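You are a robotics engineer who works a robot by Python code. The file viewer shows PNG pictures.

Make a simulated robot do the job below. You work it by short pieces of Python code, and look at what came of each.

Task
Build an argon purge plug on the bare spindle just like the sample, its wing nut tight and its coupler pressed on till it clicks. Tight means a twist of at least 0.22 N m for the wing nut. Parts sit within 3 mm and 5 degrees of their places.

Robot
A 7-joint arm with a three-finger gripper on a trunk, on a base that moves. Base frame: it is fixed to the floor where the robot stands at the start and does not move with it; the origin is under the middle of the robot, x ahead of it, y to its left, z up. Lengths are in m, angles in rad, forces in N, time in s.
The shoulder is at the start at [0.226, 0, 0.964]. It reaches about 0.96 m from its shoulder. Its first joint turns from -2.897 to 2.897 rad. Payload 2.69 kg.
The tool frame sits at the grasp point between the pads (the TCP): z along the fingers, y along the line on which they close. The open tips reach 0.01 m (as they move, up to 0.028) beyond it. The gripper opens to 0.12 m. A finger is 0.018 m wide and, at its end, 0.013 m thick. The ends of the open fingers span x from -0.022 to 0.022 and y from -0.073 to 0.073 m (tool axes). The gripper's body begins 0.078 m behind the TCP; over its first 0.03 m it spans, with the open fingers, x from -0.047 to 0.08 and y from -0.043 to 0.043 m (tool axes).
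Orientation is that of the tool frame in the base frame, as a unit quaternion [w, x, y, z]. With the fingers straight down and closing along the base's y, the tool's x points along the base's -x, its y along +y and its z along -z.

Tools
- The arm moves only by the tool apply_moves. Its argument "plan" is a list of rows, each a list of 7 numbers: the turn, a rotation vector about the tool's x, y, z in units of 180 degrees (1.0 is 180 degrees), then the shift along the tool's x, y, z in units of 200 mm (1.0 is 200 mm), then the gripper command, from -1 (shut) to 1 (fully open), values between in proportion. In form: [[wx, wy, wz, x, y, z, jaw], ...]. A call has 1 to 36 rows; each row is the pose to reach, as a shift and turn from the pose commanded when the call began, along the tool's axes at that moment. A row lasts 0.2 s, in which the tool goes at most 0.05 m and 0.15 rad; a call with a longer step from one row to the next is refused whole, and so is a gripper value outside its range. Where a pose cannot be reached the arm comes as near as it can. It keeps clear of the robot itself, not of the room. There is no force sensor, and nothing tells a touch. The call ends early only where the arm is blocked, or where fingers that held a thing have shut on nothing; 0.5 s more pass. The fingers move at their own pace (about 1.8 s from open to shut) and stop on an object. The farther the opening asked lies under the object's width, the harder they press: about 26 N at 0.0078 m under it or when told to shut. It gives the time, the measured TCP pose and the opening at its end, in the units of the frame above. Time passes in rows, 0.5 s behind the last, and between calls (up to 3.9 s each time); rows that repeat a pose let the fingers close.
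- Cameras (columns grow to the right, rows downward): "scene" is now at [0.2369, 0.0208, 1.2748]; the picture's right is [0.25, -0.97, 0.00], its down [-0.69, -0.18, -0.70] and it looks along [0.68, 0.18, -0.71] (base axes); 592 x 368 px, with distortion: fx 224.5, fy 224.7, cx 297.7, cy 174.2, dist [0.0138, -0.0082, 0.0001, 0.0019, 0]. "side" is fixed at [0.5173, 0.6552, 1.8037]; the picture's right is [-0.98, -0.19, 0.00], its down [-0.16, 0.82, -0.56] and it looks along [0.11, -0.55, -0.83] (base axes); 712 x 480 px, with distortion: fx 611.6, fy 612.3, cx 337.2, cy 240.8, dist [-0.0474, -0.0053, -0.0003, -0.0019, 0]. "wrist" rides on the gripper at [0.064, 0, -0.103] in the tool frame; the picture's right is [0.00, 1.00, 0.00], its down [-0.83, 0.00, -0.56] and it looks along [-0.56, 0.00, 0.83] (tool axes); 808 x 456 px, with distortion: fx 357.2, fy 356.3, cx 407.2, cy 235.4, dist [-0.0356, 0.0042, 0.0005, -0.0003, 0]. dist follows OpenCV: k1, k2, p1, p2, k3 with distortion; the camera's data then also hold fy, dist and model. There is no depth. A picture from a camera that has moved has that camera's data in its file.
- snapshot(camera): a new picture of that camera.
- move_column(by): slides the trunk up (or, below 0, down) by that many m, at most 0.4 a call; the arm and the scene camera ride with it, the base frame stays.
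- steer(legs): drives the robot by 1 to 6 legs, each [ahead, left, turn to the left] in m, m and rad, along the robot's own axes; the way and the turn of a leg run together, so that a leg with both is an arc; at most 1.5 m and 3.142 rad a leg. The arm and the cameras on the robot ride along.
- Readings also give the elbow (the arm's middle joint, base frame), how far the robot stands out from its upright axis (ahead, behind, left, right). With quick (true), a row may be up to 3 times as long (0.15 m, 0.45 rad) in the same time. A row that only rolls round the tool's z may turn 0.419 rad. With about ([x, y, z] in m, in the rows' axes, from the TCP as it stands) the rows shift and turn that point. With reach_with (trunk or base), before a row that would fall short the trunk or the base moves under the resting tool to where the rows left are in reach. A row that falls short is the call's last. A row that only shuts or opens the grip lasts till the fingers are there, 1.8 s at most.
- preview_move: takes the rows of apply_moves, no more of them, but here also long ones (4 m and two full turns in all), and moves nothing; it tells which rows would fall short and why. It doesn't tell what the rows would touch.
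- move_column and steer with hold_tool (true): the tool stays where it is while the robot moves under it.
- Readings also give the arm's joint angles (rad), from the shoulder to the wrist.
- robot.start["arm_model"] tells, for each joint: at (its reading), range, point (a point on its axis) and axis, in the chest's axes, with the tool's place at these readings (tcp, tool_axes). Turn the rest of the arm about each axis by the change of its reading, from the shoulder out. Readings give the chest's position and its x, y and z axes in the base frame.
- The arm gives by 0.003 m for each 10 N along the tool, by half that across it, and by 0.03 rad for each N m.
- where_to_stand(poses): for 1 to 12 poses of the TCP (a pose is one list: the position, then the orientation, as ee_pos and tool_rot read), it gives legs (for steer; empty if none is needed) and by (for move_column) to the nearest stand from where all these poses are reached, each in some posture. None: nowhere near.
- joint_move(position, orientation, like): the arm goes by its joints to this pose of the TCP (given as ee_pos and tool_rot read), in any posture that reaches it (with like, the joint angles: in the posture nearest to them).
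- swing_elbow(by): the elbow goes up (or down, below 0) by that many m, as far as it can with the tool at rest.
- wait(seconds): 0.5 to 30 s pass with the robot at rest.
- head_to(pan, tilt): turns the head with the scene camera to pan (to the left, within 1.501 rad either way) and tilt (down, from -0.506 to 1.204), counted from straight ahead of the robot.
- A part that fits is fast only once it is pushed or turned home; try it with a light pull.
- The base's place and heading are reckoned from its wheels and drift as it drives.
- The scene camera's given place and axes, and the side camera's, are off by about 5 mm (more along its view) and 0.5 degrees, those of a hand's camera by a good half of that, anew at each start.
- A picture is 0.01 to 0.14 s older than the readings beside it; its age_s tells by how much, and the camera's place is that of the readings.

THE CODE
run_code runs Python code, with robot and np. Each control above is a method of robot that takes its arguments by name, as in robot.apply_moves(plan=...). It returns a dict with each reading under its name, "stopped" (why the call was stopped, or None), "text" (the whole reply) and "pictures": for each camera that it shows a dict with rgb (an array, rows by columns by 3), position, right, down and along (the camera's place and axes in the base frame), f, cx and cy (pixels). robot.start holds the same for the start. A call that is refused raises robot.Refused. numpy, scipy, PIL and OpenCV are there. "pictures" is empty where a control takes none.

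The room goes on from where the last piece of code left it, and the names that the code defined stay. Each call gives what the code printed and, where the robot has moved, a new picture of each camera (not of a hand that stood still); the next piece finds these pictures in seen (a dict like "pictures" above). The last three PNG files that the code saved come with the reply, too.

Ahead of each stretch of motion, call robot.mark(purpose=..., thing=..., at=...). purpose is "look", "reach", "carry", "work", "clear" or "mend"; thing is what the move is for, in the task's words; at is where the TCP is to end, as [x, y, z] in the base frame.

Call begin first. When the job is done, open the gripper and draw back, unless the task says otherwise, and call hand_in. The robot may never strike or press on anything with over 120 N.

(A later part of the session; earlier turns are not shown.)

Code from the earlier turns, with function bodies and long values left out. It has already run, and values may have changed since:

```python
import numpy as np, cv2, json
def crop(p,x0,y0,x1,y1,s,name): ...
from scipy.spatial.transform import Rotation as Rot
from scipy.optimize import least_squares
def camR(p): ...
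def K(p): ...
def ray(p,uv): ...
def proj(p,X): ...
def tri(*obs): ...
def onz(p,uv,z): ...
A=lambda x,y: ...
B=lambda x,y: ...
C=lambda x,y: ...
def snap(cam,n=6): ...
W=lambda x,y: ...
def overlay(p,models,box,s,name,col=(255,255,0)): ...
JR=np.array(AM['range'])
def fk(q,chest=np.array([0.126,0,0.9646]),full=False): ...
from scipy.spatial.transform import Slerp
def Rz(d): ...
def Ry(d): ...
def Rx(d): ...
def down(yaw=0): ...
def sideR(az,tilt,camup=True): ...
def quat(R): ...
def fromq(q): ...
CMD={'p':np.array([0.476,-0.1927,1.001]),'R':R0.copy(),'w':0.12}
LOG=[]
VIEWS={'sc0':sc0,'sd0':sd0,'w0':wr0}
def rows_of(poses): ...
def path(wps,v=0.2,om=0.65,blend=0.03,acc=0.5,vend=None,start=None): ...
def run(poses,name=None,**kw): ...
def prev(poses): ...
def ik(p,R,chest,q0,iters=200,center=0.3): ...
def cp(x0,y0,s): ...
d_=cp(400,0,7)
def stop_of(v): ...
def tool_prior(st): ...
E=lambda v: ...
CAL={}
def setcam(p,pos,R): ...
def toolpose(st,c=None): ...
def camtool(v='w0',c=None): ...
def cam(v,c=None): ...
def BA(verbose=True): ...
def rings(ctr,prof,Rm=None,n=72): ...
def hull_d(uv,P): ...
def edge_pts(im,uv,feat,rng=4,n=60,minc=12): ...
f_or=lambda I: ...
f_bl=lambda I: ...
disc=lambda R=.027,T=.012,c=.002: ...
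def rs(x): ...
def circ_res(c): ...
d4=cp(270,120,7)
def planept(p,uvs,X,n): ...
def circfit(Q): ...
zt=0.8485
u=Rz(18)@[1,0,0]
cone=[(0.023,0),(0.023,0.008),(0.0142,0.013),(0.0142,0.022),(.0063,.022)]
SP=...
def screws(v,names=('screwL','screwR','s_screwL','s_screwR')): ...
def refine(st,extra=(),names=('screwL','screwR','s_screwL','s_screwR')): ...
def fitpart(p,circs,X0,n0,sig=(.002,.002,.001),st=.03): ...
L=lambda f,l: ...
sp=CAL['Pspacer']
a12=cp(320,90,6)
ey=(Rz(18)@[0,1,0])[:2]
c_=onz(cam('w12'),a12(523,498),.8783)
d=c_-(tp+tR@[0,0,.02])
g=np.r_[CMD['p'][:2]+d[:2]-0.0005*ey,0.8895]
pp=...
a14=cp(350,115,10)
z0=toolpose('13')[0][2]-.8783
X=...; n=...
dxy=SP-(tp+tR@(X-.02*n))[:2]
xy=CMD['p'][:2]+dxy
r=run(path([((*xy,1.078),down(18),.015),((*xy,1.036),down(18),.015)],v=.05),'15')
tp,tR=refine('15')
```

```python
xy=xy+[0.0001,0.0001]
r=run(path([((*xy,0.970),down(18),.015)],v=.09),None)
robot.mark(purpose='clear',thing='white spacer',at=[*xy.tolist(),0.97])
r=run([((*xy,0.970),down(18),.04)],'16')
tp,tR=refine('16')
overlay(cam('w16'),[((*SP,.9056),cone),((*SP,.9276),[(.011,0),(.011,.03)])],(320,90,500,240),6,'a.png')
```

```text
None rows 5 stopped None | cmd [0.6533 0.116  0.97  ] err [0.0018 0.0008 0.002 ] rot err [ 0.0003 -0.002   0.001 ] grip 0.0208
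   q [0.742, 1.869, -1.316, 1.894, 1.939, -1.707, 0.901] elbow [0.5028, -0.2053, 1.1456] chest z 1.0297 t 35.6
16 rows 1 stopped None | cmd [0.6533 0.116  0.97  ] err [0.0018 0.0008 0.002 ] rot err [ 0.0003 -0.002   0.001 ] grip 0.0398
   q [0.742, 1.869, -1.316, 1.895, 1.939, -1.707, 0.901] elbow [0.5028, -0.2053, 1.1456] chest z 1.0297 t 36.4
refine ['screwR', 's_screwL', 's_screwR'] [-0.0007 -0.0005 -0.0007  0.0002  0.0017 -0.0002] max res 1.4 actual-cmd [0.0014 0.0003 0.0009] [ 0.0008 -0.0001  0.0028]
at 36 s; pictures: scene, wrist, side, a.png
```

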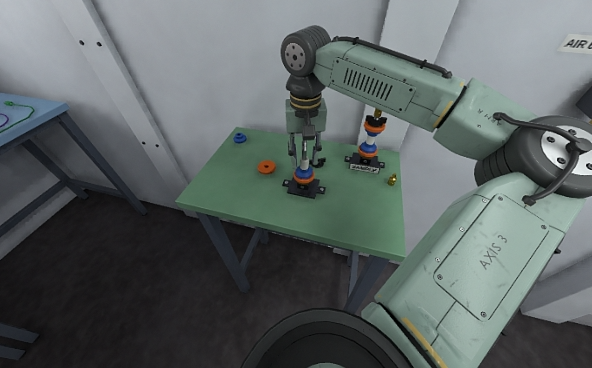

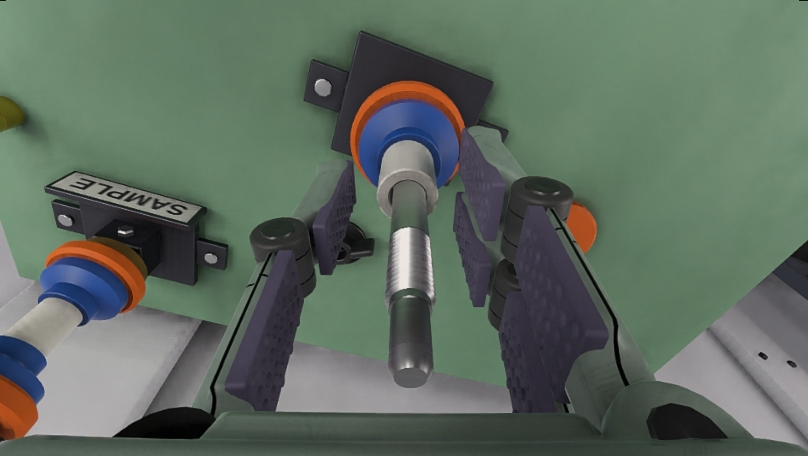

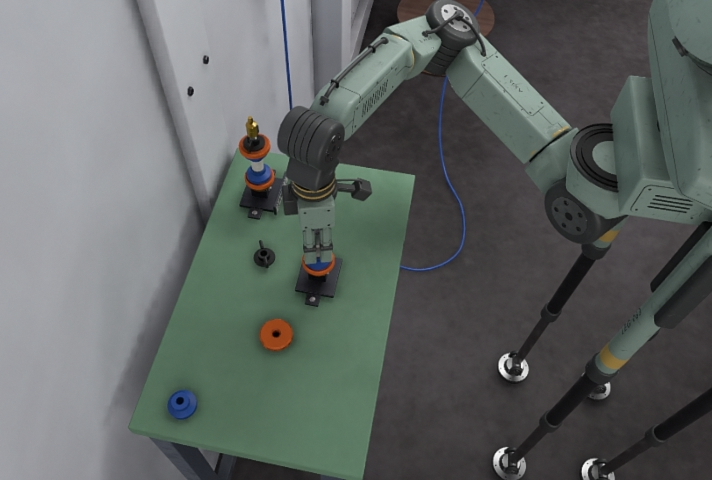

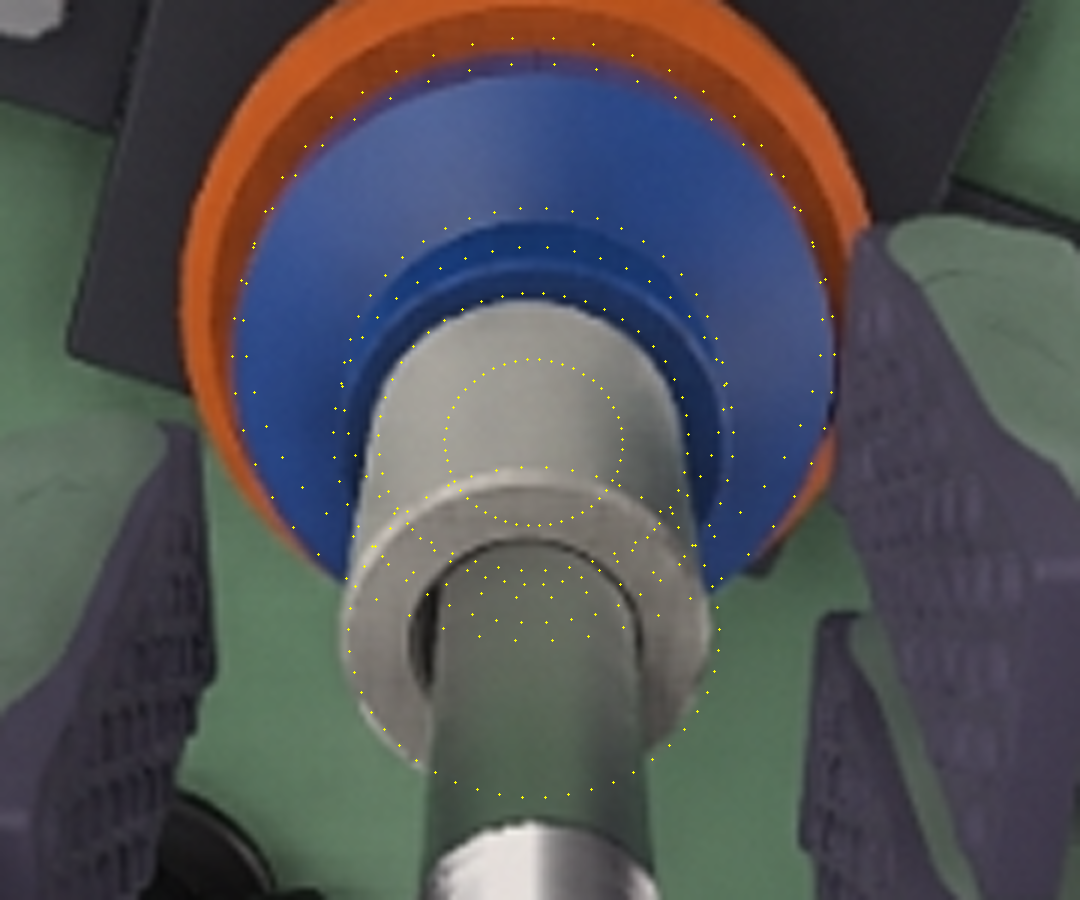

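```python
tp4,tR4=toolpose('4'); p=cam('sd4'); pt=setcam(p,tR4.T@(p['position']-tp4),camR(p)@tR4)
ey3=np.array([0,1.,0])
print('box',planept(pt,L(d4,[(80,346),(72,232),(180,338)]),ey3*.014,ey3),planept(pt,L(d4,[(56,118)]),-ey3*.014,ey3))
print('body',planept(pt,L(d4,[(203,452),(463,430),(195,280)]),ey3*.043,ey3))
tp0,tR0=toolpose('0'); p=cam('sd0'); pt=setcam(p,tR0.T@(p['position']-tp0),camR(p)@tR0)
print('box',planept(pt,L(d_,[(175,500)]),ey3*.014,ey3),'cam',planept(pt,L(d_,[(668,524),(735,475),(675,425),(605,470)]),ey3*.011,ey3))
def track(q,poses,chest,Wt=np.ones(7),k=0.,qref=None,sub=3):
    q=np.array(q,float); out=[]; p0,R0_=fk(q,chest)
    for p,R,*_ in poses:
        sl=Slerp([0,1],Rot.from_matrix([R0_,R]))
        for t in np.arange(1,sub+1)/sub:
            pt,Rt=p0+(p-p0)*t,sl(t).as_matrix()
            for it in range(2):
                pp_,RR,ps,ax=fk(q,chest,True)
                e=np.r_[pt-pp_,Rot.from_matrix(Rt@RR.T).as_rotvec()]; J=np.vstack([np.cross(ax,pp_-ps).T,ax.T])
                Jp=np.diag(Wt)@J.T@np.linalg.inv(J@np.diag(Wt)@J.T+1e-7*np.eye(6)); dq=Jp@e
                if k and it==0: dq+=(np.eye(7)-Jp@J)@(k/sub*(qref-q))
                q=q+dq
        p0,R0_=p,R; out.append(q.copy())
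    return np.array(out)
CH=np.array([.126,0,1.0315])
for a,b in zip(LOG[:-1],LOG[1:]):
    if np.linalg.norm(a[1]-b[1])<.05: continue
    ps_=path([(b[1],b[2],0)],start=(a[1],a[2],0)); q=track(a[3]['joint angles'],ps_,CH)[-1]
    print(b[0],(q-b[3]['joint angles']).round(3),fk(q,CH,True)[2][3]-b[3]['elbow'])
ps_=path([(LOG[0][1],down(),0)],start=(np.array([.476,-.1926,.9993]),down(),0)); q=track([1.765,1.682,-0.988,2.244,2.047,-1.937,0.604],ps_,CH)[-1]; print(q-LOG[0][3]['joint angles'])
r=robot.preview_move(plan=rows_of([(CMD['p']+[0,0,.1],down(18),.04),(np.array([.79,.39,.93]),sideR(0,14),.06)])); print({k:v for k,v in r.items() if k!='pictures'})
```

```text
box [[-0.0462  0.014  -0.0888]
 [-0.0453  0.014  -0.1216]
 [-0.0269  0.014  -0.0883]] [[-0.0461 -0.014  -0.1228]]
body [[-0.0251  0.043  -0.0888]
 [ 0.0247  0.043  -0.0875]
 [-0.0241  0.043  -0.1381]]
box [[-0.0456  0.014  -0.0902]] cam [[ 0.0731  0.011  -0.1005]
 [ 0.0854  0.011  -0.1178]
 [ 0.0686  0.011  -0.13  ]
 [ 0.0551  0.011  -0.1141]]
2 [ 0.002  0.    -0.001 -0.001  0.002  0.002 -0.007] [ 0.0011 -0.0014  0.0002]
4 [ 0.019  0.042 -0.026 -0.004  0.036  0.036 -0.022] [-0.0065 -0.0016  0.0113]
None [-0.     0.001 -0.004 -0.004  0.002  0.003 -0.001] [ 0.0021  0.0008 -0.0016]
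7 [ 0.005  0.012 -0.017  0.007  0.017  0.013  0.   ] [ 0.0002 -0.0035  0.003 ]
9 [ 0.009  0.01  -0.007  0.006  0.008  0.013 -0.001] [-0.0038 -0.0026  0.0024]
None [-0.002  0.004 -0.007 -0.003  0.003  0.002 -0.002] [ 0.0011 -0.0006  0.0033]
12 [-0.002 -0.017  0.007 -0.002 -0.014 -0.014  0.002] [-0.0006  0.0009 -0.0078]
14 [ 0.012  0.02  -0.017  0.006  0.017  0.022 -0.007] [-0.0042  0.0004  0.0023]
None [ 0.002 -0.003  0.001  0.008 -0.003  0.002  0.006] [-0.0021 -0.001  -0.0009]
[-0.0118 -0.1056  0.0693  0.0078 -0.073  -0.0935  0.0316]
{'stopped': None, 'text': 'every row is in reach', 'every row is in reach': ''}
at 36 s; pictures: scene, wrist, side
```

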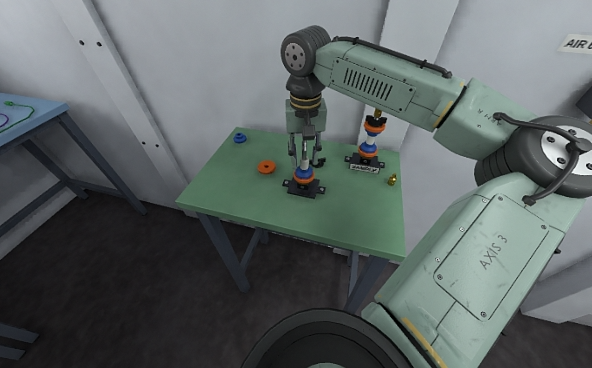

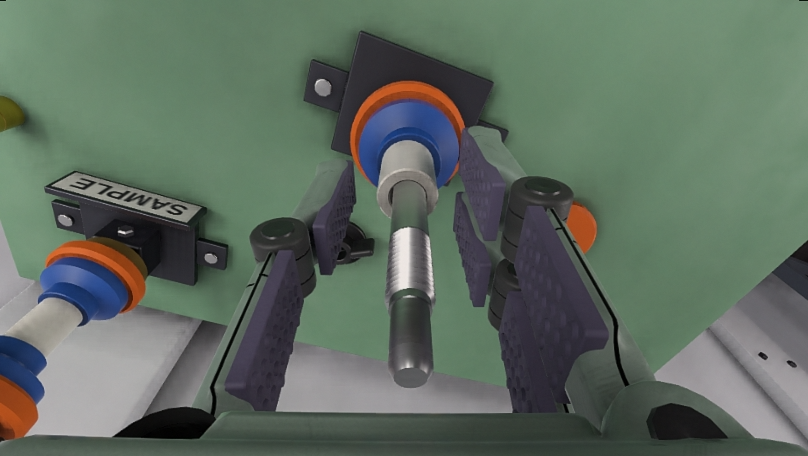

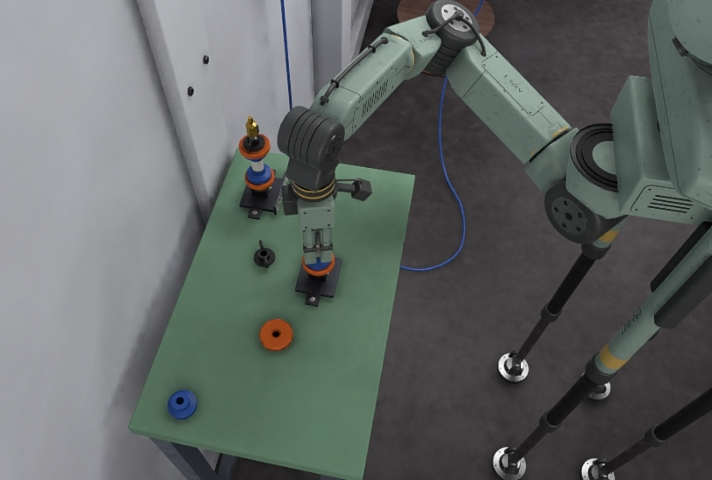

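```python
def boxpts(x,y,z,s=.006):
    g=np.stack(np.meshgrid(*[np.linspace(a,b,max(2,int((b-a)/s)+2)) for a,b in(x,y,z)]),-1).reshape(-1,3); return g
def handpts(w):
    h=w/2
    fing=np.vstack([boxpts((-.022,.022),(h,h+.014),(-.01,.028)),boxpts((-.023,.023),(h,max(h+.02,.04)),(-.08,-.01)),boxpts((-.009,.009),(-h-.014,-h),(-.01,.028)),boxpts((-.011,.011),(-max(h+.02,.04),-h),(-.08,-.01))])
    body=np.vstack([boxpts((-.026,.026),(-.043,.043),(-.14,-.078),.01),boxpts((-.047,-.026),(-.016,.016),(-.125,-.085)),boxpts((.05,.087),(-.014,.014),(-.135,-.098)),boxpts((-.034,.034),(-.034,.034),(-.2,-.14),.012)])
    return fing,body
ZT=.8485
OBST={'spindle':(SP,.006,1.032),'stack':(SP,.028,.915),'spacer':(SP,.014,.958),'sample':(np.array([.801,-.045]),.03,1.06),'discL':(CAL['PdiscL'][:2],.028,.861),'nut':(CAL['Pnut'][:2],.03,.875),'coupler':(CAL['Pcoupler'][:2],.01,.889)}
def dists(P,r=0):
    o={}
    for k,(c,rad,top) in OBST.items():
        o[k]=(np.hypot(np.maximum(np.linalg.norm(P[:,:2]-c,axis=1)-rad,0),np.maximum(P[:,2]-top,0))-r).min()
    d=np.maximum(np.maximum([.505,-.155,0]-P,P-[.895,.445,ZT]),0); o['table']=(np.linalg.norm(d,axis=1)-r).min(); o['wall']=(.895-P[:,0]-r).min()
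    return o
def check(q0,poses,every=1):
    qs=track(q0,poses,CH)
    for i,(q,(p,R,w)) in enumerate(zip(qs,poses)):
        ps=fk(q,CH,True)[2]; t=np.linspace(0,1,12)[:,None]
        arm=np.vstack([ps[1]+t*(ps[3]-ps[1]),ps[5]+t*1.35*(ps[4]-ps[5]),ps[3:4]]); rr=np.r_[[.06]*12,[.052]*12,.08]
        f,b=handpts(w); s=''
        for nm,d in(('fing',dists(p+f@R.T)),('body',dists(p+b@R.T)),('arm',dists(arm,rr))):
            k=min(d,key=d.get); s+=' %s:%s %.3f'%(nm,k,d[k])
        if i%every==0 or i==len(qs)-1: print(i,p.round(3),q.round(2),'lim %.2f'%np.min(np.minimum(q-JR[:,0],JR[:,1]-q)),'elb z %.3f'%ps[3][2],s)
    return qs[-1]
AL=14.5; AZ=5
cf=np.array([.8163,.3917,ZT]); base_t=np.array([-.0252,-.0045,.0216])
Rg=sideR(AZ,AL); pg=cf-Rg@base_t; print(pg)
q0=LOG[-1][3]['joint angles']
pre=pg+Rz(AZ)@[-.022,0,.022]
def ori(az,tilt,roll): return sideR(az,tilt)@Rz(roll)
for sgn in(1,-1):
    wps=[(CMD['p']+[0,0,.10],down(18),.04),((.73,.25,1.10),ori(12,55,sgn*90),.05),(pg+[-.035,-.01,.10],Rg,.062),(pre,Rg,.062)]
    ppA=path(wps,v=.22,om=.7,blend=.03); print('sgn',sgn,len(ppA)); qA=check(q0,ppA,2)
```

```text
[0.8021 0.3859 0.8783]
sgn 1 30
0 [0.653 0.116 0.981] [ 0.74  1.88 -1.3   1.89  1.95 -1.72  0.9 ] lim 0.28 elb z 1.150  fing:spacer 0.005 body:spindle 0.027 arm:spindle 0.130
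2 [0.654 0.117 1.053] [ 0.72  1.97 -1.2   1.76  2.05 -1.82  0.87] lim 0.18 elb z 1.183  fing:spindle 0.014 body:spindle 0.099 arm:wall 0.189
4 [0.665 0.136 1.074] [ 0.65  2.01 -1.19  1.73  1.98 -1.85  0.68] lim 0.16 elb z 1.195  fing:spindle 0.019 body:spindle 0.119 arm:wall 0.199
6 [0.678 0.159 1.08 ] [ 0.59  2.02 -1.19  1.73  1.87 -1.83  0.47] lim 0.15 elb z 1.199  fing:spindle 0.037 body:spindle 0.124 arm:spindle 0.204
8 [0.692 0.183 1.085] [ 0.54  2.02 -1.19  1.74  1.76 -1.8   0.25] lim 0.14 elb z 1.201  fing:spindle 0.057 body:spindle 0.130 arm:spindle 0.201
10 [0.705 0.207 1.09 ] [ 0.51  2.02 -1.2   1.76  1.66 -1.74  0.03] lim 0.14 elb z 1.200  fing:spindle 0.078 body:spindle 0.133 arm:spindle 0.197
12 [0.719 0.23  1.096] [ 0.49  2.01 -1.2   1.78  1.57 -1.66 -0.2 ] lim 0.15 elb z 1.197  fing:spindle 0.100 body:spindle 0.134 arm:spindle 0.192
14 [0.731 0.254 1.096] [ 0.46  2.01 -1.22  1.8   1.49 -1.58 -0.42] lim 0.16 elb z 1.194  fing:wall 0.115 body:spindle 0.136 arm:spindle 0.183
16 [0.737 0.275 1.076] [ 0.39  2.05 -1.34  1.82  1.37 -1.57 -0.54] lim 0.11 elb z 1.205  fing:wall 0.109 body:spindle 0.137 arm:spindle 0.168
18 [0.744 0.297 1.055] [ 0.3   2.09 -1.47  1.86  1.24 -1.55 -0.65] lim 0.08 elb z 1.212  fing:wall 0.105 body:spindle 0.143 arm:spindle 0.153
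20 [0.75  0.318 1.034] [ 0.22  2.11 -1.61  1.88  1.1  -1.53 -0.76] lim 0.05 elb z 1.216  fing:wall 0.103 body:spindle 0.156 arm:spindle 0.139
22 [0.756 0.339 1.014] [ 0.13  2.13 -1.76  1.9   0.95 -1.5  -0.86] lim 0.04 elb z 1.216  fing:wall 0.102 body:discL 0.157 arm:spindle 0.125
24 [0.763 0.361 0.993] [ 0.04  2.13 -1.9   1.91  0.79 -1.48 -0.97] lim 0.04 elb z 1.212  fing:wall 0.099 body:table 0.126 arm:spindle 0.112
26 [0.771 0.378 0.955] [-0.04  2.08 -2.04  1.89  0.64 -1.46 -1.02] lim 0.09 elb z 1.193  fing:table 0.078 body:table 0.082 arm:spindle 0.088
28 [0.779 0.383 0.907] [-0.08  1.99 -2.12  1.84  0.56 -1.47 -0.98] lim 0.18 elb z 1.160  fing:table 0.030 body:table 0.034 arm:spindle 0.057
29 [0.78  0.384 0.9  ] [-0.09  1.97 -2.13  1.83  0.55 -1.47 -0.97] lim 0.19 elb z 1.155  fing:table 0.023 body:table 0.028 arm:spindle 0.054
sgn -1 32
0 [0.653 0.116 0.982] [ 0.74  1.88 -1.3   1.89  1.95 -1.72  0.9 ] lim 0.28 elb z 1.151  fing:spacer 0.005 body:spindle 0.028 arm:spindle 0.130
2 [0.654 0.117 1.055] [ 0.72  1.97 -1.2   1.76  2.05 -1.82  0.87] lim 0.18 elb z 1.184  fing:spindle 0.014 body:spindle 0.101 arm:wall 0.189
4 [0.664 0.134 1.074] [ 0.72  2.01 -1.19  1.73  2.06 -1.75  1.07] lim 0.16 elb z 1.196  fing:spindle 0.012 body:spindle 0.117 arm:wall 0.192
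6 [0.676 0.155 1.079] [ 0.73  2.04 -1.2   1.75  2.04 -1.63  1.33] lim 0.13 elb z 1.204  fing:spindle 0.016 body:spindle 0.114 arm:wall 0.199
8 [0.688 0.177 1.084] [ 0.73  2.08 -1.21  1.77  2.   -1.51  1.61] lim 0.09 elb z 1.216  fing:spindle 0.038 body:spindle 0.113 arm:wall 0.210
10 [0.7   0.198 1.088] [ 0.72  2.13 -1.24  1.8   1.94 -1.4   1.91] lim 0.03 elb z 1.232  fing:spindle 0.065 body:spindle 0.115 arm:spindle 0.217
12 [0.712 0.219 1.093] [ 0.69  2.2  -1.3   1.81  1.88 -1.31  2.24] lim -0.04 elb z 1.252  fing:spindle 0.085 body:spindle 0.119 arm:spindle 0.218
14 [0.725 0.241 1.098] [ 0.62  2.28 -1.37  1.8   1.81 -1.26  2.57] lim -0.12 elb z 1.272  fing:spindle 0.111 body:spindle 0.129 arm:spindle 0.221
16 [0.733 0.261 1.089] [ 0.59  2.32 -1.43  1.84  1.71 -1.16  2.92] lim -0.15 elb z 1.279  fing:wall 0.111 body:spindle 0.133 arm:spindle 0.209
18 [0.739 0.281 1.07 ] [ 0.57  2.32 -1.49  1.93  1.54 -1.03  3.33] lim -0.33 elb z 1.278  fing:wall 0.106 body:spindle 0.123 arm:spindle 0.183
20 [0.745 0.301 1.05 ] [ 0.51  2.3  -1.57  2.    1.29 -0.99  3.8 ] lim -0.79 elb z 1.272  fing:wall 0.099 body:spindle 0.125 arm:spindle 0.157
22 [0.751 0.321 1.031] [ 0.41  2.23 -1.65  2.04  1.02 -1.08  4.24] lim -1.23 elb z 1.251  fing:wall 0.094 body:spindle 0.129 arm:spindle 0.134
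24 [0.757 0.341 1.012] [ 0.29  2.14 -1.73  2.03  0.8  -1.25  4.6 ] lim -1.60 elb z 1.219  fing:wall 0.091 body:spindle 0.142 arm:spindle 0.110
26 [0.763 0.361 0.992] [ 0.15  2.02 -1.8   1.98  0.64 -1.44  4.89] lim -1.89 elb z 1.182  fing:wall 0.091 body:table 0.124 arm:spindle 0.082
28 [0.771 0.378 0.956] [ 0.04  1.91 -1.87  1.89  0.51 -1.56  5.1 ] lim -2.10 elb z 1.140  fing:table 0.079 body:table 0.084 arm:spindle 0.046
30 [0.779 0.383 0.907] [ 0.    1.83 -1.95  1.84  0.43 -1.55  5.15] lim -2.15 elb z 1.110  fing:table 0.031 body:table 0.035 arm:spindle 0.017
31 [0.78  0.384 0.9  ] [-0.01  1.82 -1.96  1.83  0.42 -1.55  5.16] lim -2.15 elb z 1.106  fing:table 0.023 body:table 0.028 arm:spindle 0.013
at 36 s; pictures: none, as the robot has not moved
```

```python
wps=[(CMD['p']+[0,0,.10],down(18),.04),((.73,.25,1.06),ori(12,55,90),.05),(pg+[-.035,-.005,.06],Rg,.062),(pre,Rg,.062)]
ppA=path(wps,v=.22,om=.7,blend=.03); qA=check(q0,ppA,3)
qG=check(qA,[(pg,Rg,.062),(pg,Rg,.037)])
neck_t=base_t+.022*np.array([np.cos(np.radians(AL)),0,-np.sin(np.radians(AL))])
for AZ2 in(62,):
    Rf=ori(AZ2,-AL,180); pf=np.r_[SP,1.045]-Rf@neck_t; print(pf)
    wps=[(pg+[0,0,.05],Rg,.037),(pg+[-.005,-.02,.13],ori(8,13,25),.037),((.75,.25,1.10),ori(32,3,100),.037),(pf+[.008,.012,.04],ori(AZ2-3,-AL+1,175),.037),(pf,Rf,.037),(pf-[0,0,.055],Rf,.037)]
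    ppB=path(wps,v=.22,om=.7,blend=.03,start=(pg,Rg,.037)); qB=check(qG,ppB,1)
```

```text
0 [0.653 0.116 0.981] [ 0.74  1.88 -1.3   1.89  1.95 -1.72  0.9 ] lim 0.28 elb z 1.150  fing:spacer 0.005 body:spindle 0.027 arm:spindle 0.130
3 [0.658 0.124 1.069] [ 0.69  1.99 -1.19  1.73  2.03 -1.85  0.79] lim 0.16 elb z 1.192  fing:spindle 0.014 body:spindle 0.115 arm:wall 0.193
6 [0.678 0.16  1.067] [ 0.59  2.   -1.21  1.76  1.86 -1.82  0.48] lim 0.16 elb z 1.193  fing:spindle 0.035 body:spindle 0.111 arm:spindle 0.194
9 [0.699 0.195 1.064] [ 0.53  2.   -1.22  1.8   1.69 -1.74  0.16] lim 0.17 elb z 1.191  fing:spindle 0.065 body:spindle 0.112 arm:spindle 0.182
12 [0.719 0.231 1.061] [ 0.5   1.98 -1.25  1.84  1.53 -1.62 -0.16] lim 0.19 elb z 1.184  fing:spindle 0.090 body:spindle 0.103 arm:spindle 0.168
15 [0.734 0.266 1.046] [ 0.43  1.99 -1.34  1.88  1.38 -1.53 -0.43] lim 0.17 elb z 1.187  fing:spindle 0.109 body:spindle 0.113 arm:spindle 0.147
18 [0.744 0.299 1.014] [ 0.29  2.05 -1.55  1.9   1.18 -1.52 -0.59] lim 0.11 elb z 1.200  fing:discL 0.104 body:spindle 0.133 arm:spindle 0.126
21 [0.753 0.333 0.983] [ 0.13  2.08 -1.77  1.91  0.97 -1.5  -0.74] lim 0.08 elb z 1.202  fing:table 0.087 body:discL 0.131 arm:spindle 0.108
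24 [0.763 0.366 0.952] [-0.01  2.08 -1.99  1.9   0.73 -1.48 -0.91] lim 0.09 elb z 1.194  fing:table 0.068 body:table 0.085 arm:spindle 0.091
27 [0.778 0.383 0.907] [-0.1   2.01 -2.14  1.84  0.58 -1.46 -0.96] lim 0.16 elb z 1.166  fing:table 0.030 body:table 0.034 arm:spindle 0.063
28 [0.78  0.384 0.9  ] [-0.1   1.99 -2.15  1.83  0.56 -1.45 -0.95] lim 0.17 elb z 1.161  fing:table 0.023 body:table 0.028 arm:spindle 0.059
0 [0.802 0.386 0.878] [-0.12  1.94 -2.19  1.75  0.52 -1.41 -0.95] lim 0.22 elb z 1.143  fing:table 0.001 body:table 0.006 arm:table 0.037
1 [0.802 0.386 0.878] [-0.12  1.94 -2.19  1.75  0.52 -1.41 -0.95] lim 0.22 elb z 1.143  fing:table 0.001 body:table 0.006 arm:table 0.037
[0.6423 0.1061 1.0372]
0 [0.802 0.386 0.89 ] [-0.11  1.96 -2.17  1.76  0.54 -1.41 -0.96] lim 0.20 elb z 1.150  fing:table 0.013 body:table 0.017 arm:spindle 0.046
1 [0.802 0.385 0.92 ] [-0.09  2.02 -2.14  1.78  0.58 -1.39 -1.  ] lim 0.15 elb z 1.169  fing:table 0.043 body:table 0.047 arm:spindle 0.062
2 [0.801 0.381 0.95 ] [-0.03  2.05 -2.07  1.81  0.6  -1.38 -0.93] lim 0.11 elb z 1.183  fing:wall 0.059 body:table 0.075 arm:spindle 0.072
3 [0.799 0.374 0.976] [ 0.03  2.07 -2.    1.85  0.6  -1.38 -0.84] lim 0.09 elb z 1.192  fing:wall 0.061 body:table 0.100 arm:spindle 0.079
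4 [0.797 0.367 1.001] [ 0.09  2.09 -1.93  1.88  0.6  -1.37 -0.74] lim 0.07 elb z 1.199  fing:wall 0.064 body:table 0.124 arm:spindle 0.085
5 [0.793 0.357 1.016] [ 0.17  2.09 -1.85  1.93  0.59 -1.34 -0.65] lim 0.07 elb z 1.202  fing:wall 0.067 body:discL 0.137 arm:spindle 0.086
6 [0.788 0.344 1.025] [ 0.26  2.08 -1.79  1.99  0.56 -1.3  -0.55] lim 0.08 elb z 1.201  fing:wall 0.072 body:discL 0.141 arm:spindle 0.083
7 [0.783 0.332 1.035] [ 0.35  2.06 -1.72  2.05  0.54 -1.25 -0.46] lim 0.10 elb z 1.196  fing:wall 0.077 body:spindle 0.124 arm:spindle 0.080
8 [0.778 0.32  1.045] [ 0.44  2.02 -1.65  2.1   0.51 -1.21 -0.38] lim 0.14 elb z 1.187  fing:wall 0.082 body:spindle 0.107 arm:spindle 0.078
9 [0.773 0.307 1.055] [ 0.52  1.98 -1.59  2.14  0.47 -1.17 -0.3 ] lim 0.19 elb z 1.174  fing:wall 0.087 body:spindle 0.092 arm:spindle 0.075
10 [0.768 0.295 1.064] [ 0.59  1.92 -1.53  2.18  0.44 -1.13 -0.22] lim 0.24 elb z 1.157  fing:wall 0.092 body:spindle 0.078 arm:spindle 0.073
11 [0.763 0.283 1.074] [ 0.65  1.86 -1.48  2.22  0.41 -1.09 -0.15] lim 0.31 elb z 1.137  fing:wall 0.098 body:spindle 0.067 arm:spindle 0.072
12 [0.758 0.271 1.084] [ 0.71  1.79 -1.43  2.25  0.38 -1.05 -0.08] lim 0.31 elb z 1.114  fing:spindle 0.098 body:spindle 0.057 arm:spindle 0.072
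13 [0.753 0.258 1.093] [ 0.76  1.71 -1.39  2.29  0.35 -1.01 -0.02] lim 0.28 elb z 1.088  fing:spindle 0.089 body:spindle 0.050 arm:spindle 0.073
14 [0.747 0.246 1.099] [ 0.81  1.64 -1.35  2.32  0.35 -0.96  0.03] lim 0.25 elb z 1.063  fing:spindle 0.078 body:spindle 0.043 arm:spindle 0.074
15 [0.737 0.233 1.097] [ 0.88  1.57 -1.32  2.34  0.4  -0.88  0.07] lim 0.22 elb z 1.041  fing:spindle 0.064 body:spindle 0.034 arm:spindle 0.076
16 [0.728 0.22  1.095] [ 0.94  1.51 -1.3   2.37  0.45 -0.79  0.1 ] lim 0.20 elb z 1.019  fing:spindle 0.050 body:spindle 0.029 arm:spindle 0.081
17 [0.718 0.208 1.093] [ 1.01  1.45 -1.29  2.39  0.52 -0.7   0.13] lim 0.18 elb z 0.999  fing:spindle 0.037 body:spindle 0.023 arm:spindle 0.088
18 [0.708 0.195 1.09 ] [ 1.07  1.4  -1.3   2.4   0.59 -0.61  0.15] lim 0.16 elb z 0.981  fing:spindle 0.026 body:spindle 0.017 arm:spindle 0.097
19 [0.699 0.182 1.088] [ 1.14  1.36 -1.31  2.42  0.67 -0.51  0.17] lim 0.15 elb z 0.966  fing:spindle 0.021 body:spindle 0.018 arm:spindle 0.107
20 [0.689 0.169 1.086] [ 1.21  1.34 -1.33  2.42  0.76 -0.41  0.19] lim 0.14 elb z 0.956  fing:spindle 0.019 body:spindle 0.019 arm:table 0.115
21 [0.679 0.157 1.084] [ 1.28  1.33 -1.37  2.43  0.85 -0.29  0.21] lim 0.14 elb z 0.951  fing:spindle 0.018 body:spindle 0.026 arm:table 0.114
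22 [0.67  0.144 1.082] [ 1.34  1.34 -1.42  2.43  0.95 -0.16  0.23] lim 0.14 elb z 0.956  fing:spindle 0.018 body:spindle 0.037 arm:table 0.115
23 [0.66  0.131 1.079] [ 1.41  1.39 -1.49  2.43  1.04 -0.01  0.27] lim 0.13 elb z 0.971  fing:spindle 0.019 body:spindle 0.051 arm:table 0.117
24 [0.651 0.119 1.073] [ 1.47  1.46 -1.57  2.43  1.08  0.16  0.34] lim 0.13 elb z 0.990  fing:spindle 0.020 body:spacer 0.061 arm:table 0.112
25 [0.643 0.108 1.039] [ 1.49  1.56 -1.74  2.4   1.02  0.39  0.43] lim 0.17 elb z 1.021  fing:spindle 0.008 body:stack 0.060 arm:table 0.080
26 [0.642 0.106 1.008] [ 1.48  1.53 -1.82  2.38  0.96  0.43  0.41] lim 0.19 elb z 1.009  fing:spindle 0.008 body:table 0.042 arm:table 0.049
27 [0.642 0.106 0.989] [ 1.48  1.51 -1.87  2.36  0.93  0.45  0.38] lim 0.20 elb z 1.000  fing:spindle 0.008 body:table 0.023 arm:table 0.030
28 [0.642 0.106 0.982] [ 1.48  1.51 -1.89  2.35  0.92  0.46  0.38] lim 0.21 elb z 0.997  fing:spindle 0.008 body:table 0.016 arm:table 0.023
at 36 s; pictures: none, as the robot has not moved
```

```python
robot.mark(purpose='reach',thing='upper blue cone',at=pg.tolist())
pre=pg+Rz(AZ)@[-.014,0,.014]
wps=[(CMD['p']+[0,0,.105],down(18),.04),((.73,.25,1.06),ori(12,55,90),.048),(pg+[-.035,-.005,.06],Rg,.056),(pre,Rg,.056)]
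ppA=path(wps,v=.22,om=.7,blend=.03); pv=prev(ppA)
assert 'every row' in pv['text']
r=run(ppA,'17')
overlay(cam('w17'),[(cf,cone)],(300,110,520,290),5,'a.png')
crop(VIEWS['sd17'],150,310,400,460,5,'b.png')
crop(VIEWS['sc17'],160,95,290,205,8,'c.png')
```

```text
every row is in reach
17 rows 30 stopped None | cmd [0.7882 0.3847 0.8923] err [-0.0017 -0.0004  0.0012] rot err [-0.001   0.0038 -0.0044] grip 0.0548
   q [-0.021, 1.824, -1.995, 1.806, 0.429, -1.525, -1.105] elbow [0.5766, 0.0376, 1.1073] chest z 1.0326 t 42.7
at 43 s; pictures: scene, wrist, side, a.png, b.png, c.png
```

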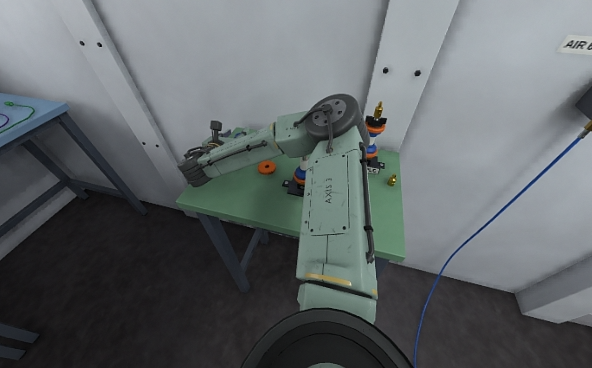

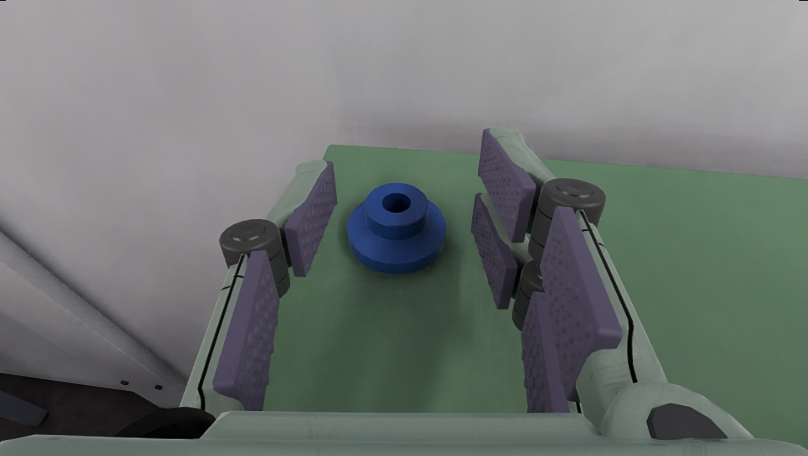

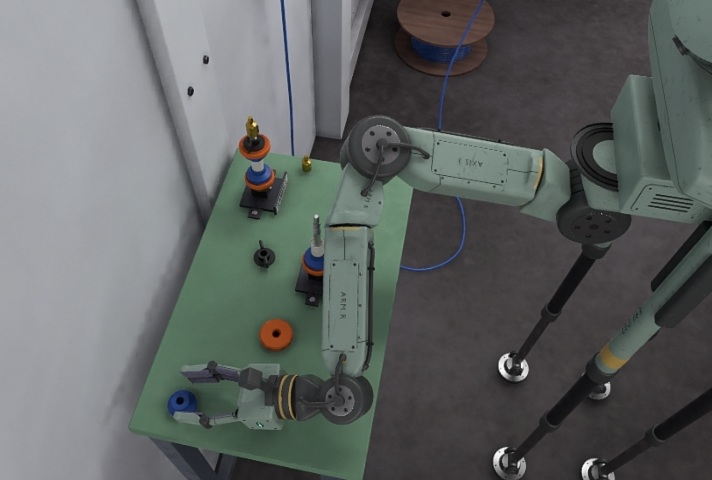

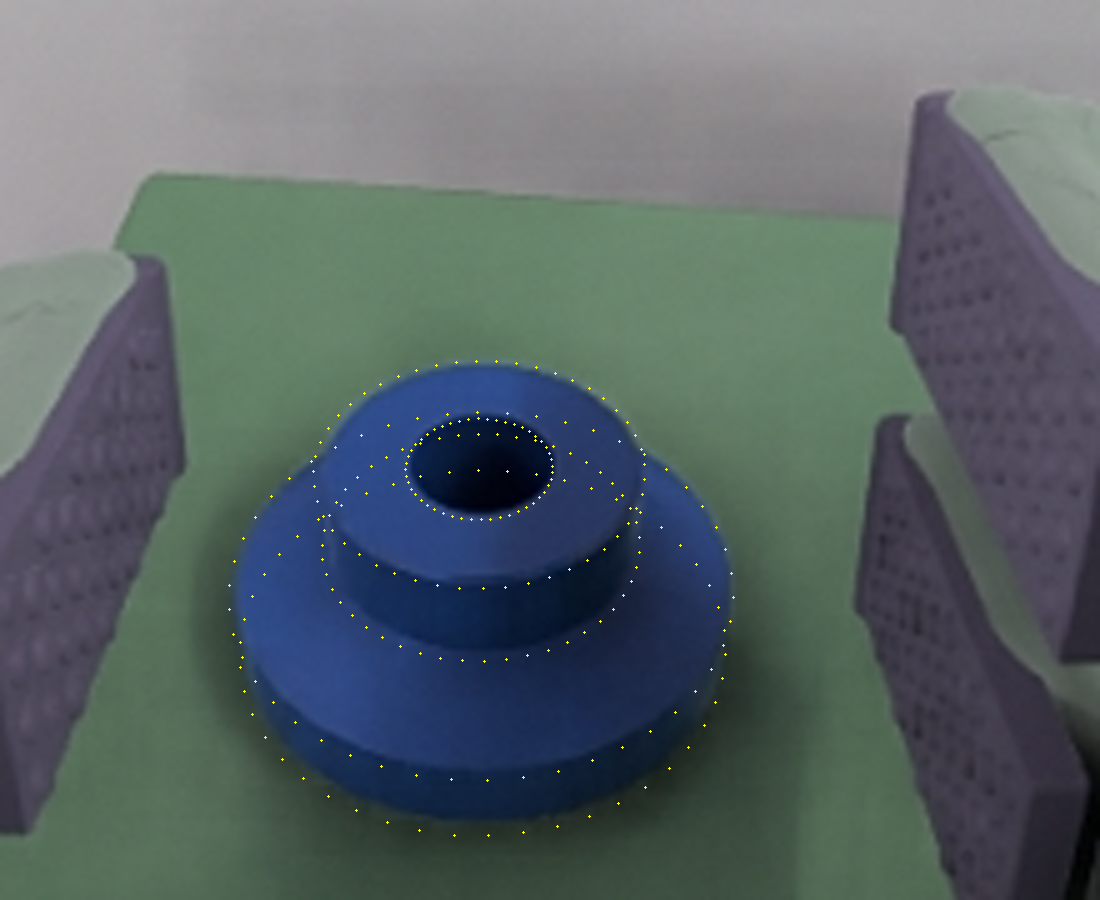

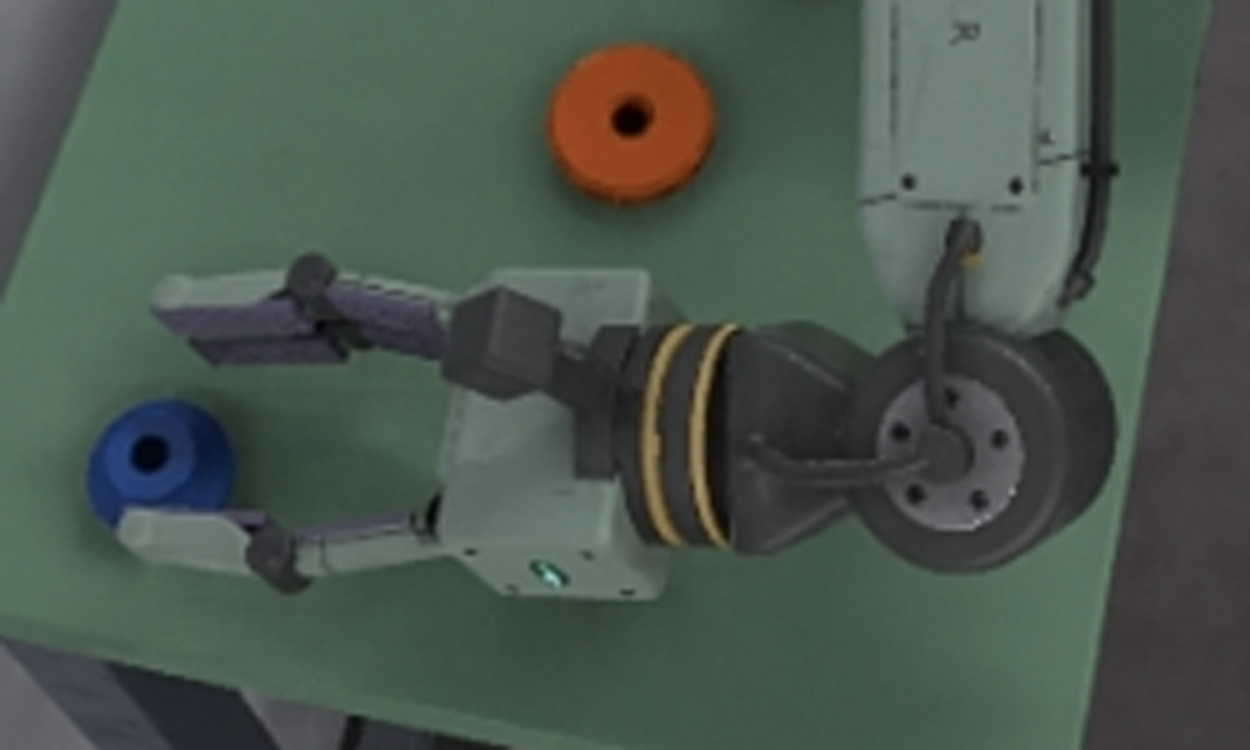

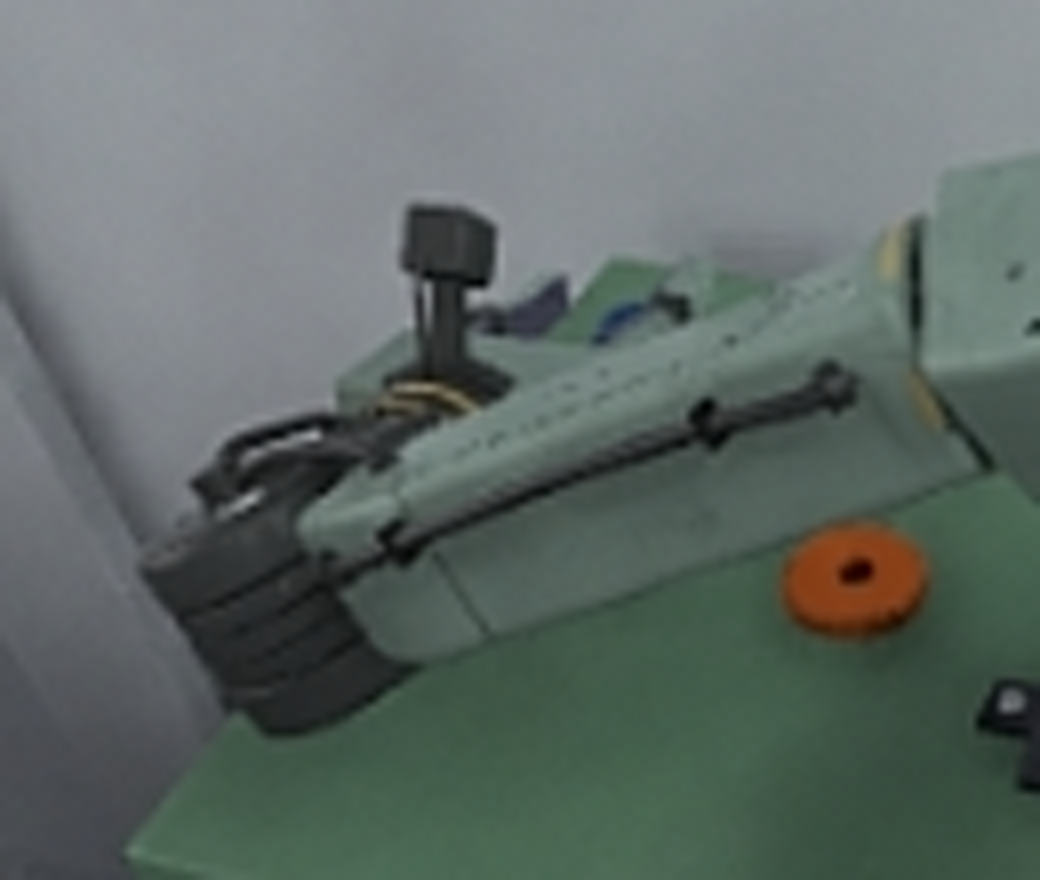

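```python
VIEWS['w17']['rgb']=snap('wrist',6)['rgb']
def conep(R=.0228,hr=.008,rn=.0138,hn=.013,H=.022): return [(R,0),(R,hr),(rn,hn),(rn,H-.0005)]
def cone_d(p,X,prof,P,Rm=None):
    return np.minimum(hull_d(proj(p,rings(X,prof[:3],Rm)),P),hull_d(proj(p,rings(X,prof[2:],Rm)),P))
def cone_edges(p,X,Rm=None):
    pr=conep(); P=np.vstack([edge_pts(p['rgb'],proj(p,rings(X,q_,Rm)),f_bl,rng=3,n=n_,minc=5) for q_,n_ in((pr[:3],90),(pr[2:],50))])
    return P[np.abs(cone_d(p,X,pr,P,Rm))<3.5]
cn0=np.r_[CAL['Pcone_near'][:2],ZT]
D=[(v,cam(v),X0,cone_edges(cam(v),X0)) for v,X0 in[('w4',cn0),('w6',cn0),('w7',cn0),('w7',cf),('w17',cf)]]
def f(x): 
    pr=conep(*x[1:6]); return np.concatenate([cone_d(p,np.r_[x[6+3*i:8+3*i],x[0]+x[8+3*i]],pr,P)/.5 for i,(v,p,X0,P) in enumerate(D)]+[x[8::3]/.0005,[(x[4]-.013)/.0005,(x[2]-.008)/.0005]])
s=least_squares(f,np.r_[ZT,.0228,.008,.0138,.013,.022,np.concatenate([[*d[2][:2],0] for d in D])],loss='cauchy',x_scale=.001); print(s.x[:6]); print(s.x[6:].reshape(-1,3),np.median(abs(s.fun)))
tp,tR=toolpose('17'); Xw=np.r_[s.x[-3:-1],s.x[0]+s.x[-1]]; print('tool',tp,tp-CMD['p'],'fk',fk(LOG[-1][3]['joint angles'],CH)[0],'base in tool',tR.T@(Xw-tp))
for l in LOG[-12:]: print(l[0],fk(l[3]['joint angles'],CH)[0]-l[1],np.array(l[3]['ee_pos'])-l[1])
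base_t=np.array([-.0248,-.0045,.0222])
dl=Xw-(tp+tR@base_t); print('move',dl)
pg=CMD['p']+dl
qG=check(LOG[-1][3]['joint angles'],[(CMD['p'],Rg,.056),(pg,Rg,.056)])
ps=fk(qG,CH,True); print(ps[2][3:6],ps[3][3])
overlay(cam('w17'),[(Xw,conep(*s.x[1:6]))],(330,170,470,290),8,'a.png')
```

```text
[0.8469 0.023  0.0078 0.0139 0.013  0.0219]
[[ 0.7163  0.3923 -0.0001]
 [ 0.7163  0.3925  0.0007]
 [ 0.7161  0.3902  0.0001]
 [ 0.8182  0.3921  0.    ]
 [ 0.8191  0.3919 -0.0003]] 0.18223239546568948
tool [0.7863 0.3848 0.8924] [-0.0019  0.0001  0.0001] fk [0.7865 0.3853 0.8935] base in tool [-0.0358 -0.0044  0.0439]
8 [ 0.0001 -0.0004  0.0019] [-0.0001  0.0011  0.0024]
9 [0.0007 0.0008 0.0007] [0.0005 0.0016 0.0001]
10 [0.0005 0.0014 0.0005] [0.0011 0.0016 0.0008]
None [-0.0003 -0.0001  0.0013] [-0.0001  0.0007  0.0015]
11 [-0.0013  0.0001  0.0017] [-0.0012  0.0001  0.0012]
12 [-0.0012  0.0002  0.0013] [-0.0013  0.0007  0.0021]
13 [0.0008 0.0002 0.002 ] [ 0.0004 -0.0002  0.0035]
14 [0.001  0.0003 0.0014] [0.0016 0.0008 0.0033]
15 [0.0007 0.0006 0.0015] [-0.0003  0.0012  0.0023]
None [ 0.0014 -0.0002  0.0015] [0.0018 0.0008 0.002 ]
16 [ 0.0011 -0.0002  0.0014] [0.0018 0.0008 0.002 ]
17 [-0.0017  0.0006  0.0012] [-0.0017 -0.0004  0.0012]
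move [ 0.0181  0.0014 -0.0161]
0 [0.788 0.385 0.892] [-0.02  1.82 -2.    1.8   0.43 -1.52 -1.1 ] lim 0.34 elb z 1.107  fing:table 0.015 body:table 0.020 arm:spindle 0.011
1 [0.806 0.386 0.876] [-0.03  1.79 -2.02  1.74  0.4  -1.47 -1.1 ] lim 0.37 elb z 1.095  fing:table 0.000 body:table 0.003 arm:spindle -0.001
[[0.5796 0.0419 1.0953]
 [0.6028 0.1501 1.0475]
 [0.5793 0.3663 0.9352]] [-0.2094  0.4327  0.8769]
at 43 s; pictures: a.png
```

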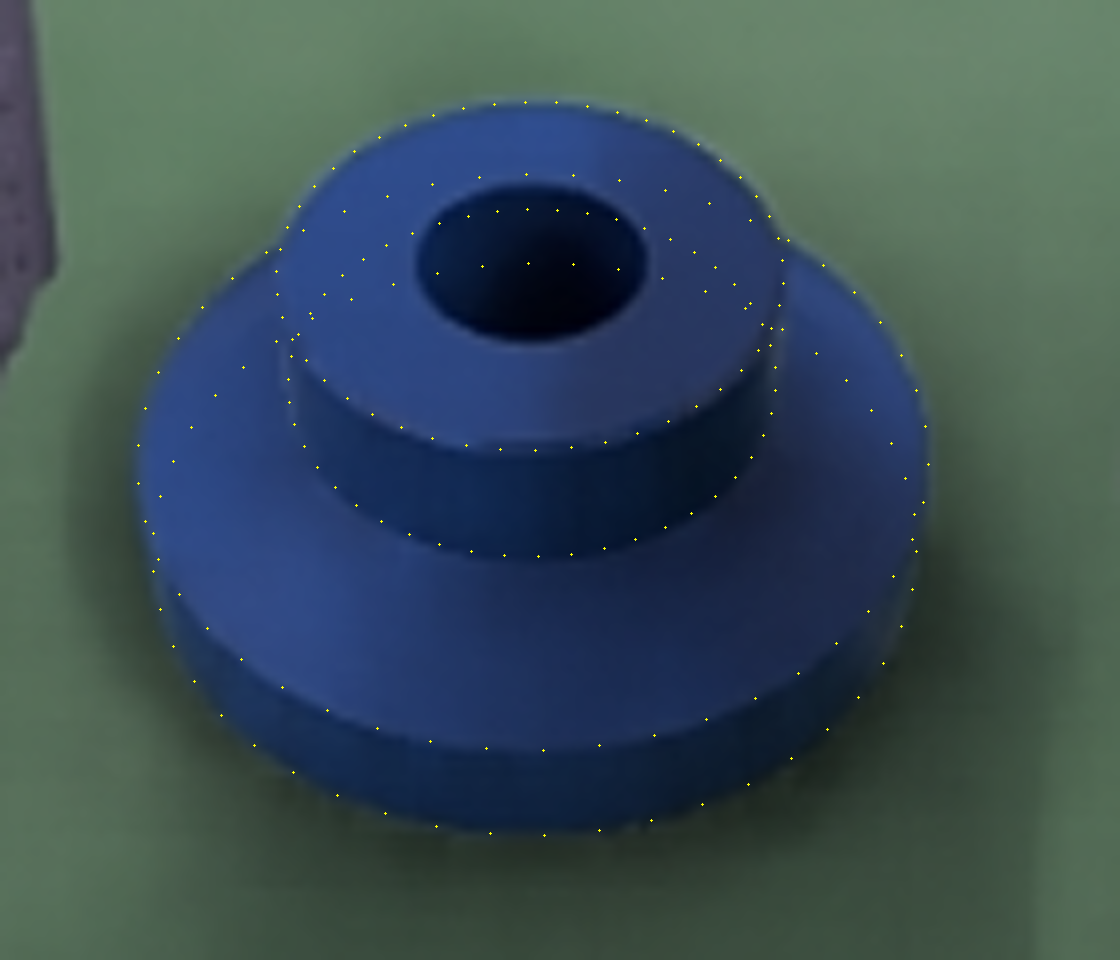

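```python
pg=CMD['p']+[.0172,.0014,-.0154]
robot.mark(purpose='reach',thing='upper blue cone',at=pg.tolist())
r=robot.swing_elbow(by=0.04); print(r['text'])
check(r['joint angles'],[(pg,Rg,.056)])
r=run(path([(pg,Rg,.056)],v=.05),'18')
def conefit(v,X0,n0,st=1e-4):
    p=camtool(v); n0=np.array(n0,float)
    def Rm(x):
        n=Rot.from_rotvec(x[3]*np.array([0,1.,0])+x[4]*np.cross([0,1.,0],n0)).apply(n0); e1=np.cross([0,1.,0],n); e1/=np.linalg.norm(e1); return np.stack([e1,np.cross(n,e1),n],1)
    x=np.r_[X0,0,0]; pr=conep(.023,.0078,.0139,.013,.0219)
    for it in range(2):
        P=cone_edges(p,x[:3],Rm(x))
        s=least_squares(lambda x:np.r_[cone_d(p,x[:3],pr,P,Rm(x))/.5,x[3:]/st],x,loss='cauchy',x_scale=.001); x=s.x
    print('cone in tool',x,np.median(abs(s.fun))); return x[:3],Rm(x),pr
tp,tR=toolpose('18'); Xc,Rc,pr=conefit('w18',base_t,tR.T@[0,0,1])
print('finger corner above bench',(np.array([-.022,0,.028])-Xc)@Rc[:,2],'past axis',(np.array([-.022,0,.028])-Xc)@Rc[:,0],'world',tp+tR@Xc)
overlay(camtool('w18'),[(Xc,pr,Rc)],(300,110,520,290),5,'a.png')
crop(VIEWS['sd18'],150,340,270,450,9,'b.png')
```

```text
clock: 43.6
ee_pos: [0.7862, 0.3843, 0.8934]
tool_rot: [-0.028, 0.791, 0.034, 0.611]
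grip_width: 0.0553
joint angles: [-0.096, 1.96, -2.138, 1.81, 0.541, -1.452, -0.969]
elbow: [0.5596, 0.0616, 1.1478]
trunk travel left (down, up): [-0.609, 0.004]
robot x, y, heading: [0.0013, 0.0007, 0.003]
stands out: [0.822, 0.306, 0.431, 0.306]
chest position: [0.1254, 0.0006, 1.0308]
chest axes: [[1.0, 0.0, 0.0], [0.0, 1.0, 0.0], [0.0, 0.0, 1.0]]
head pan, tilt: [0.251, 0.791]
0 [0.805 0.386 0.877] [-0.11  1.92 -2.17  1.74  0.51 -1.41 -0.97] lim 0.24 elb z 1.136  fing:table 0.000 body:table 0.004 arm:spindle 0.034
18 rows 3 stopped None | cmd [0.8054 0.3861 0.8769] err [-0.0004 -0.0012  0.0015] rot err [ 0.0005  0.0039 -0.0032] grip 0.0553
   q [-0.059, 1.861, -2.087, 1.749, 0.459, -1.447, -1.04] elbow [0.5756, 0.0513, 1.1147] chest z 1.0311 t 44.6
cone in tool [-0.0248 -0.0057  0.0208 -0.     -0.    ] 0.17914206010238587
finger corner above bench 0.000930096046516359 past axis -0.007673290141243876 world [0.8186 0.3922 0.8488]
at 45 s; pictures: scene, wrist, side, a.png, b.png
```

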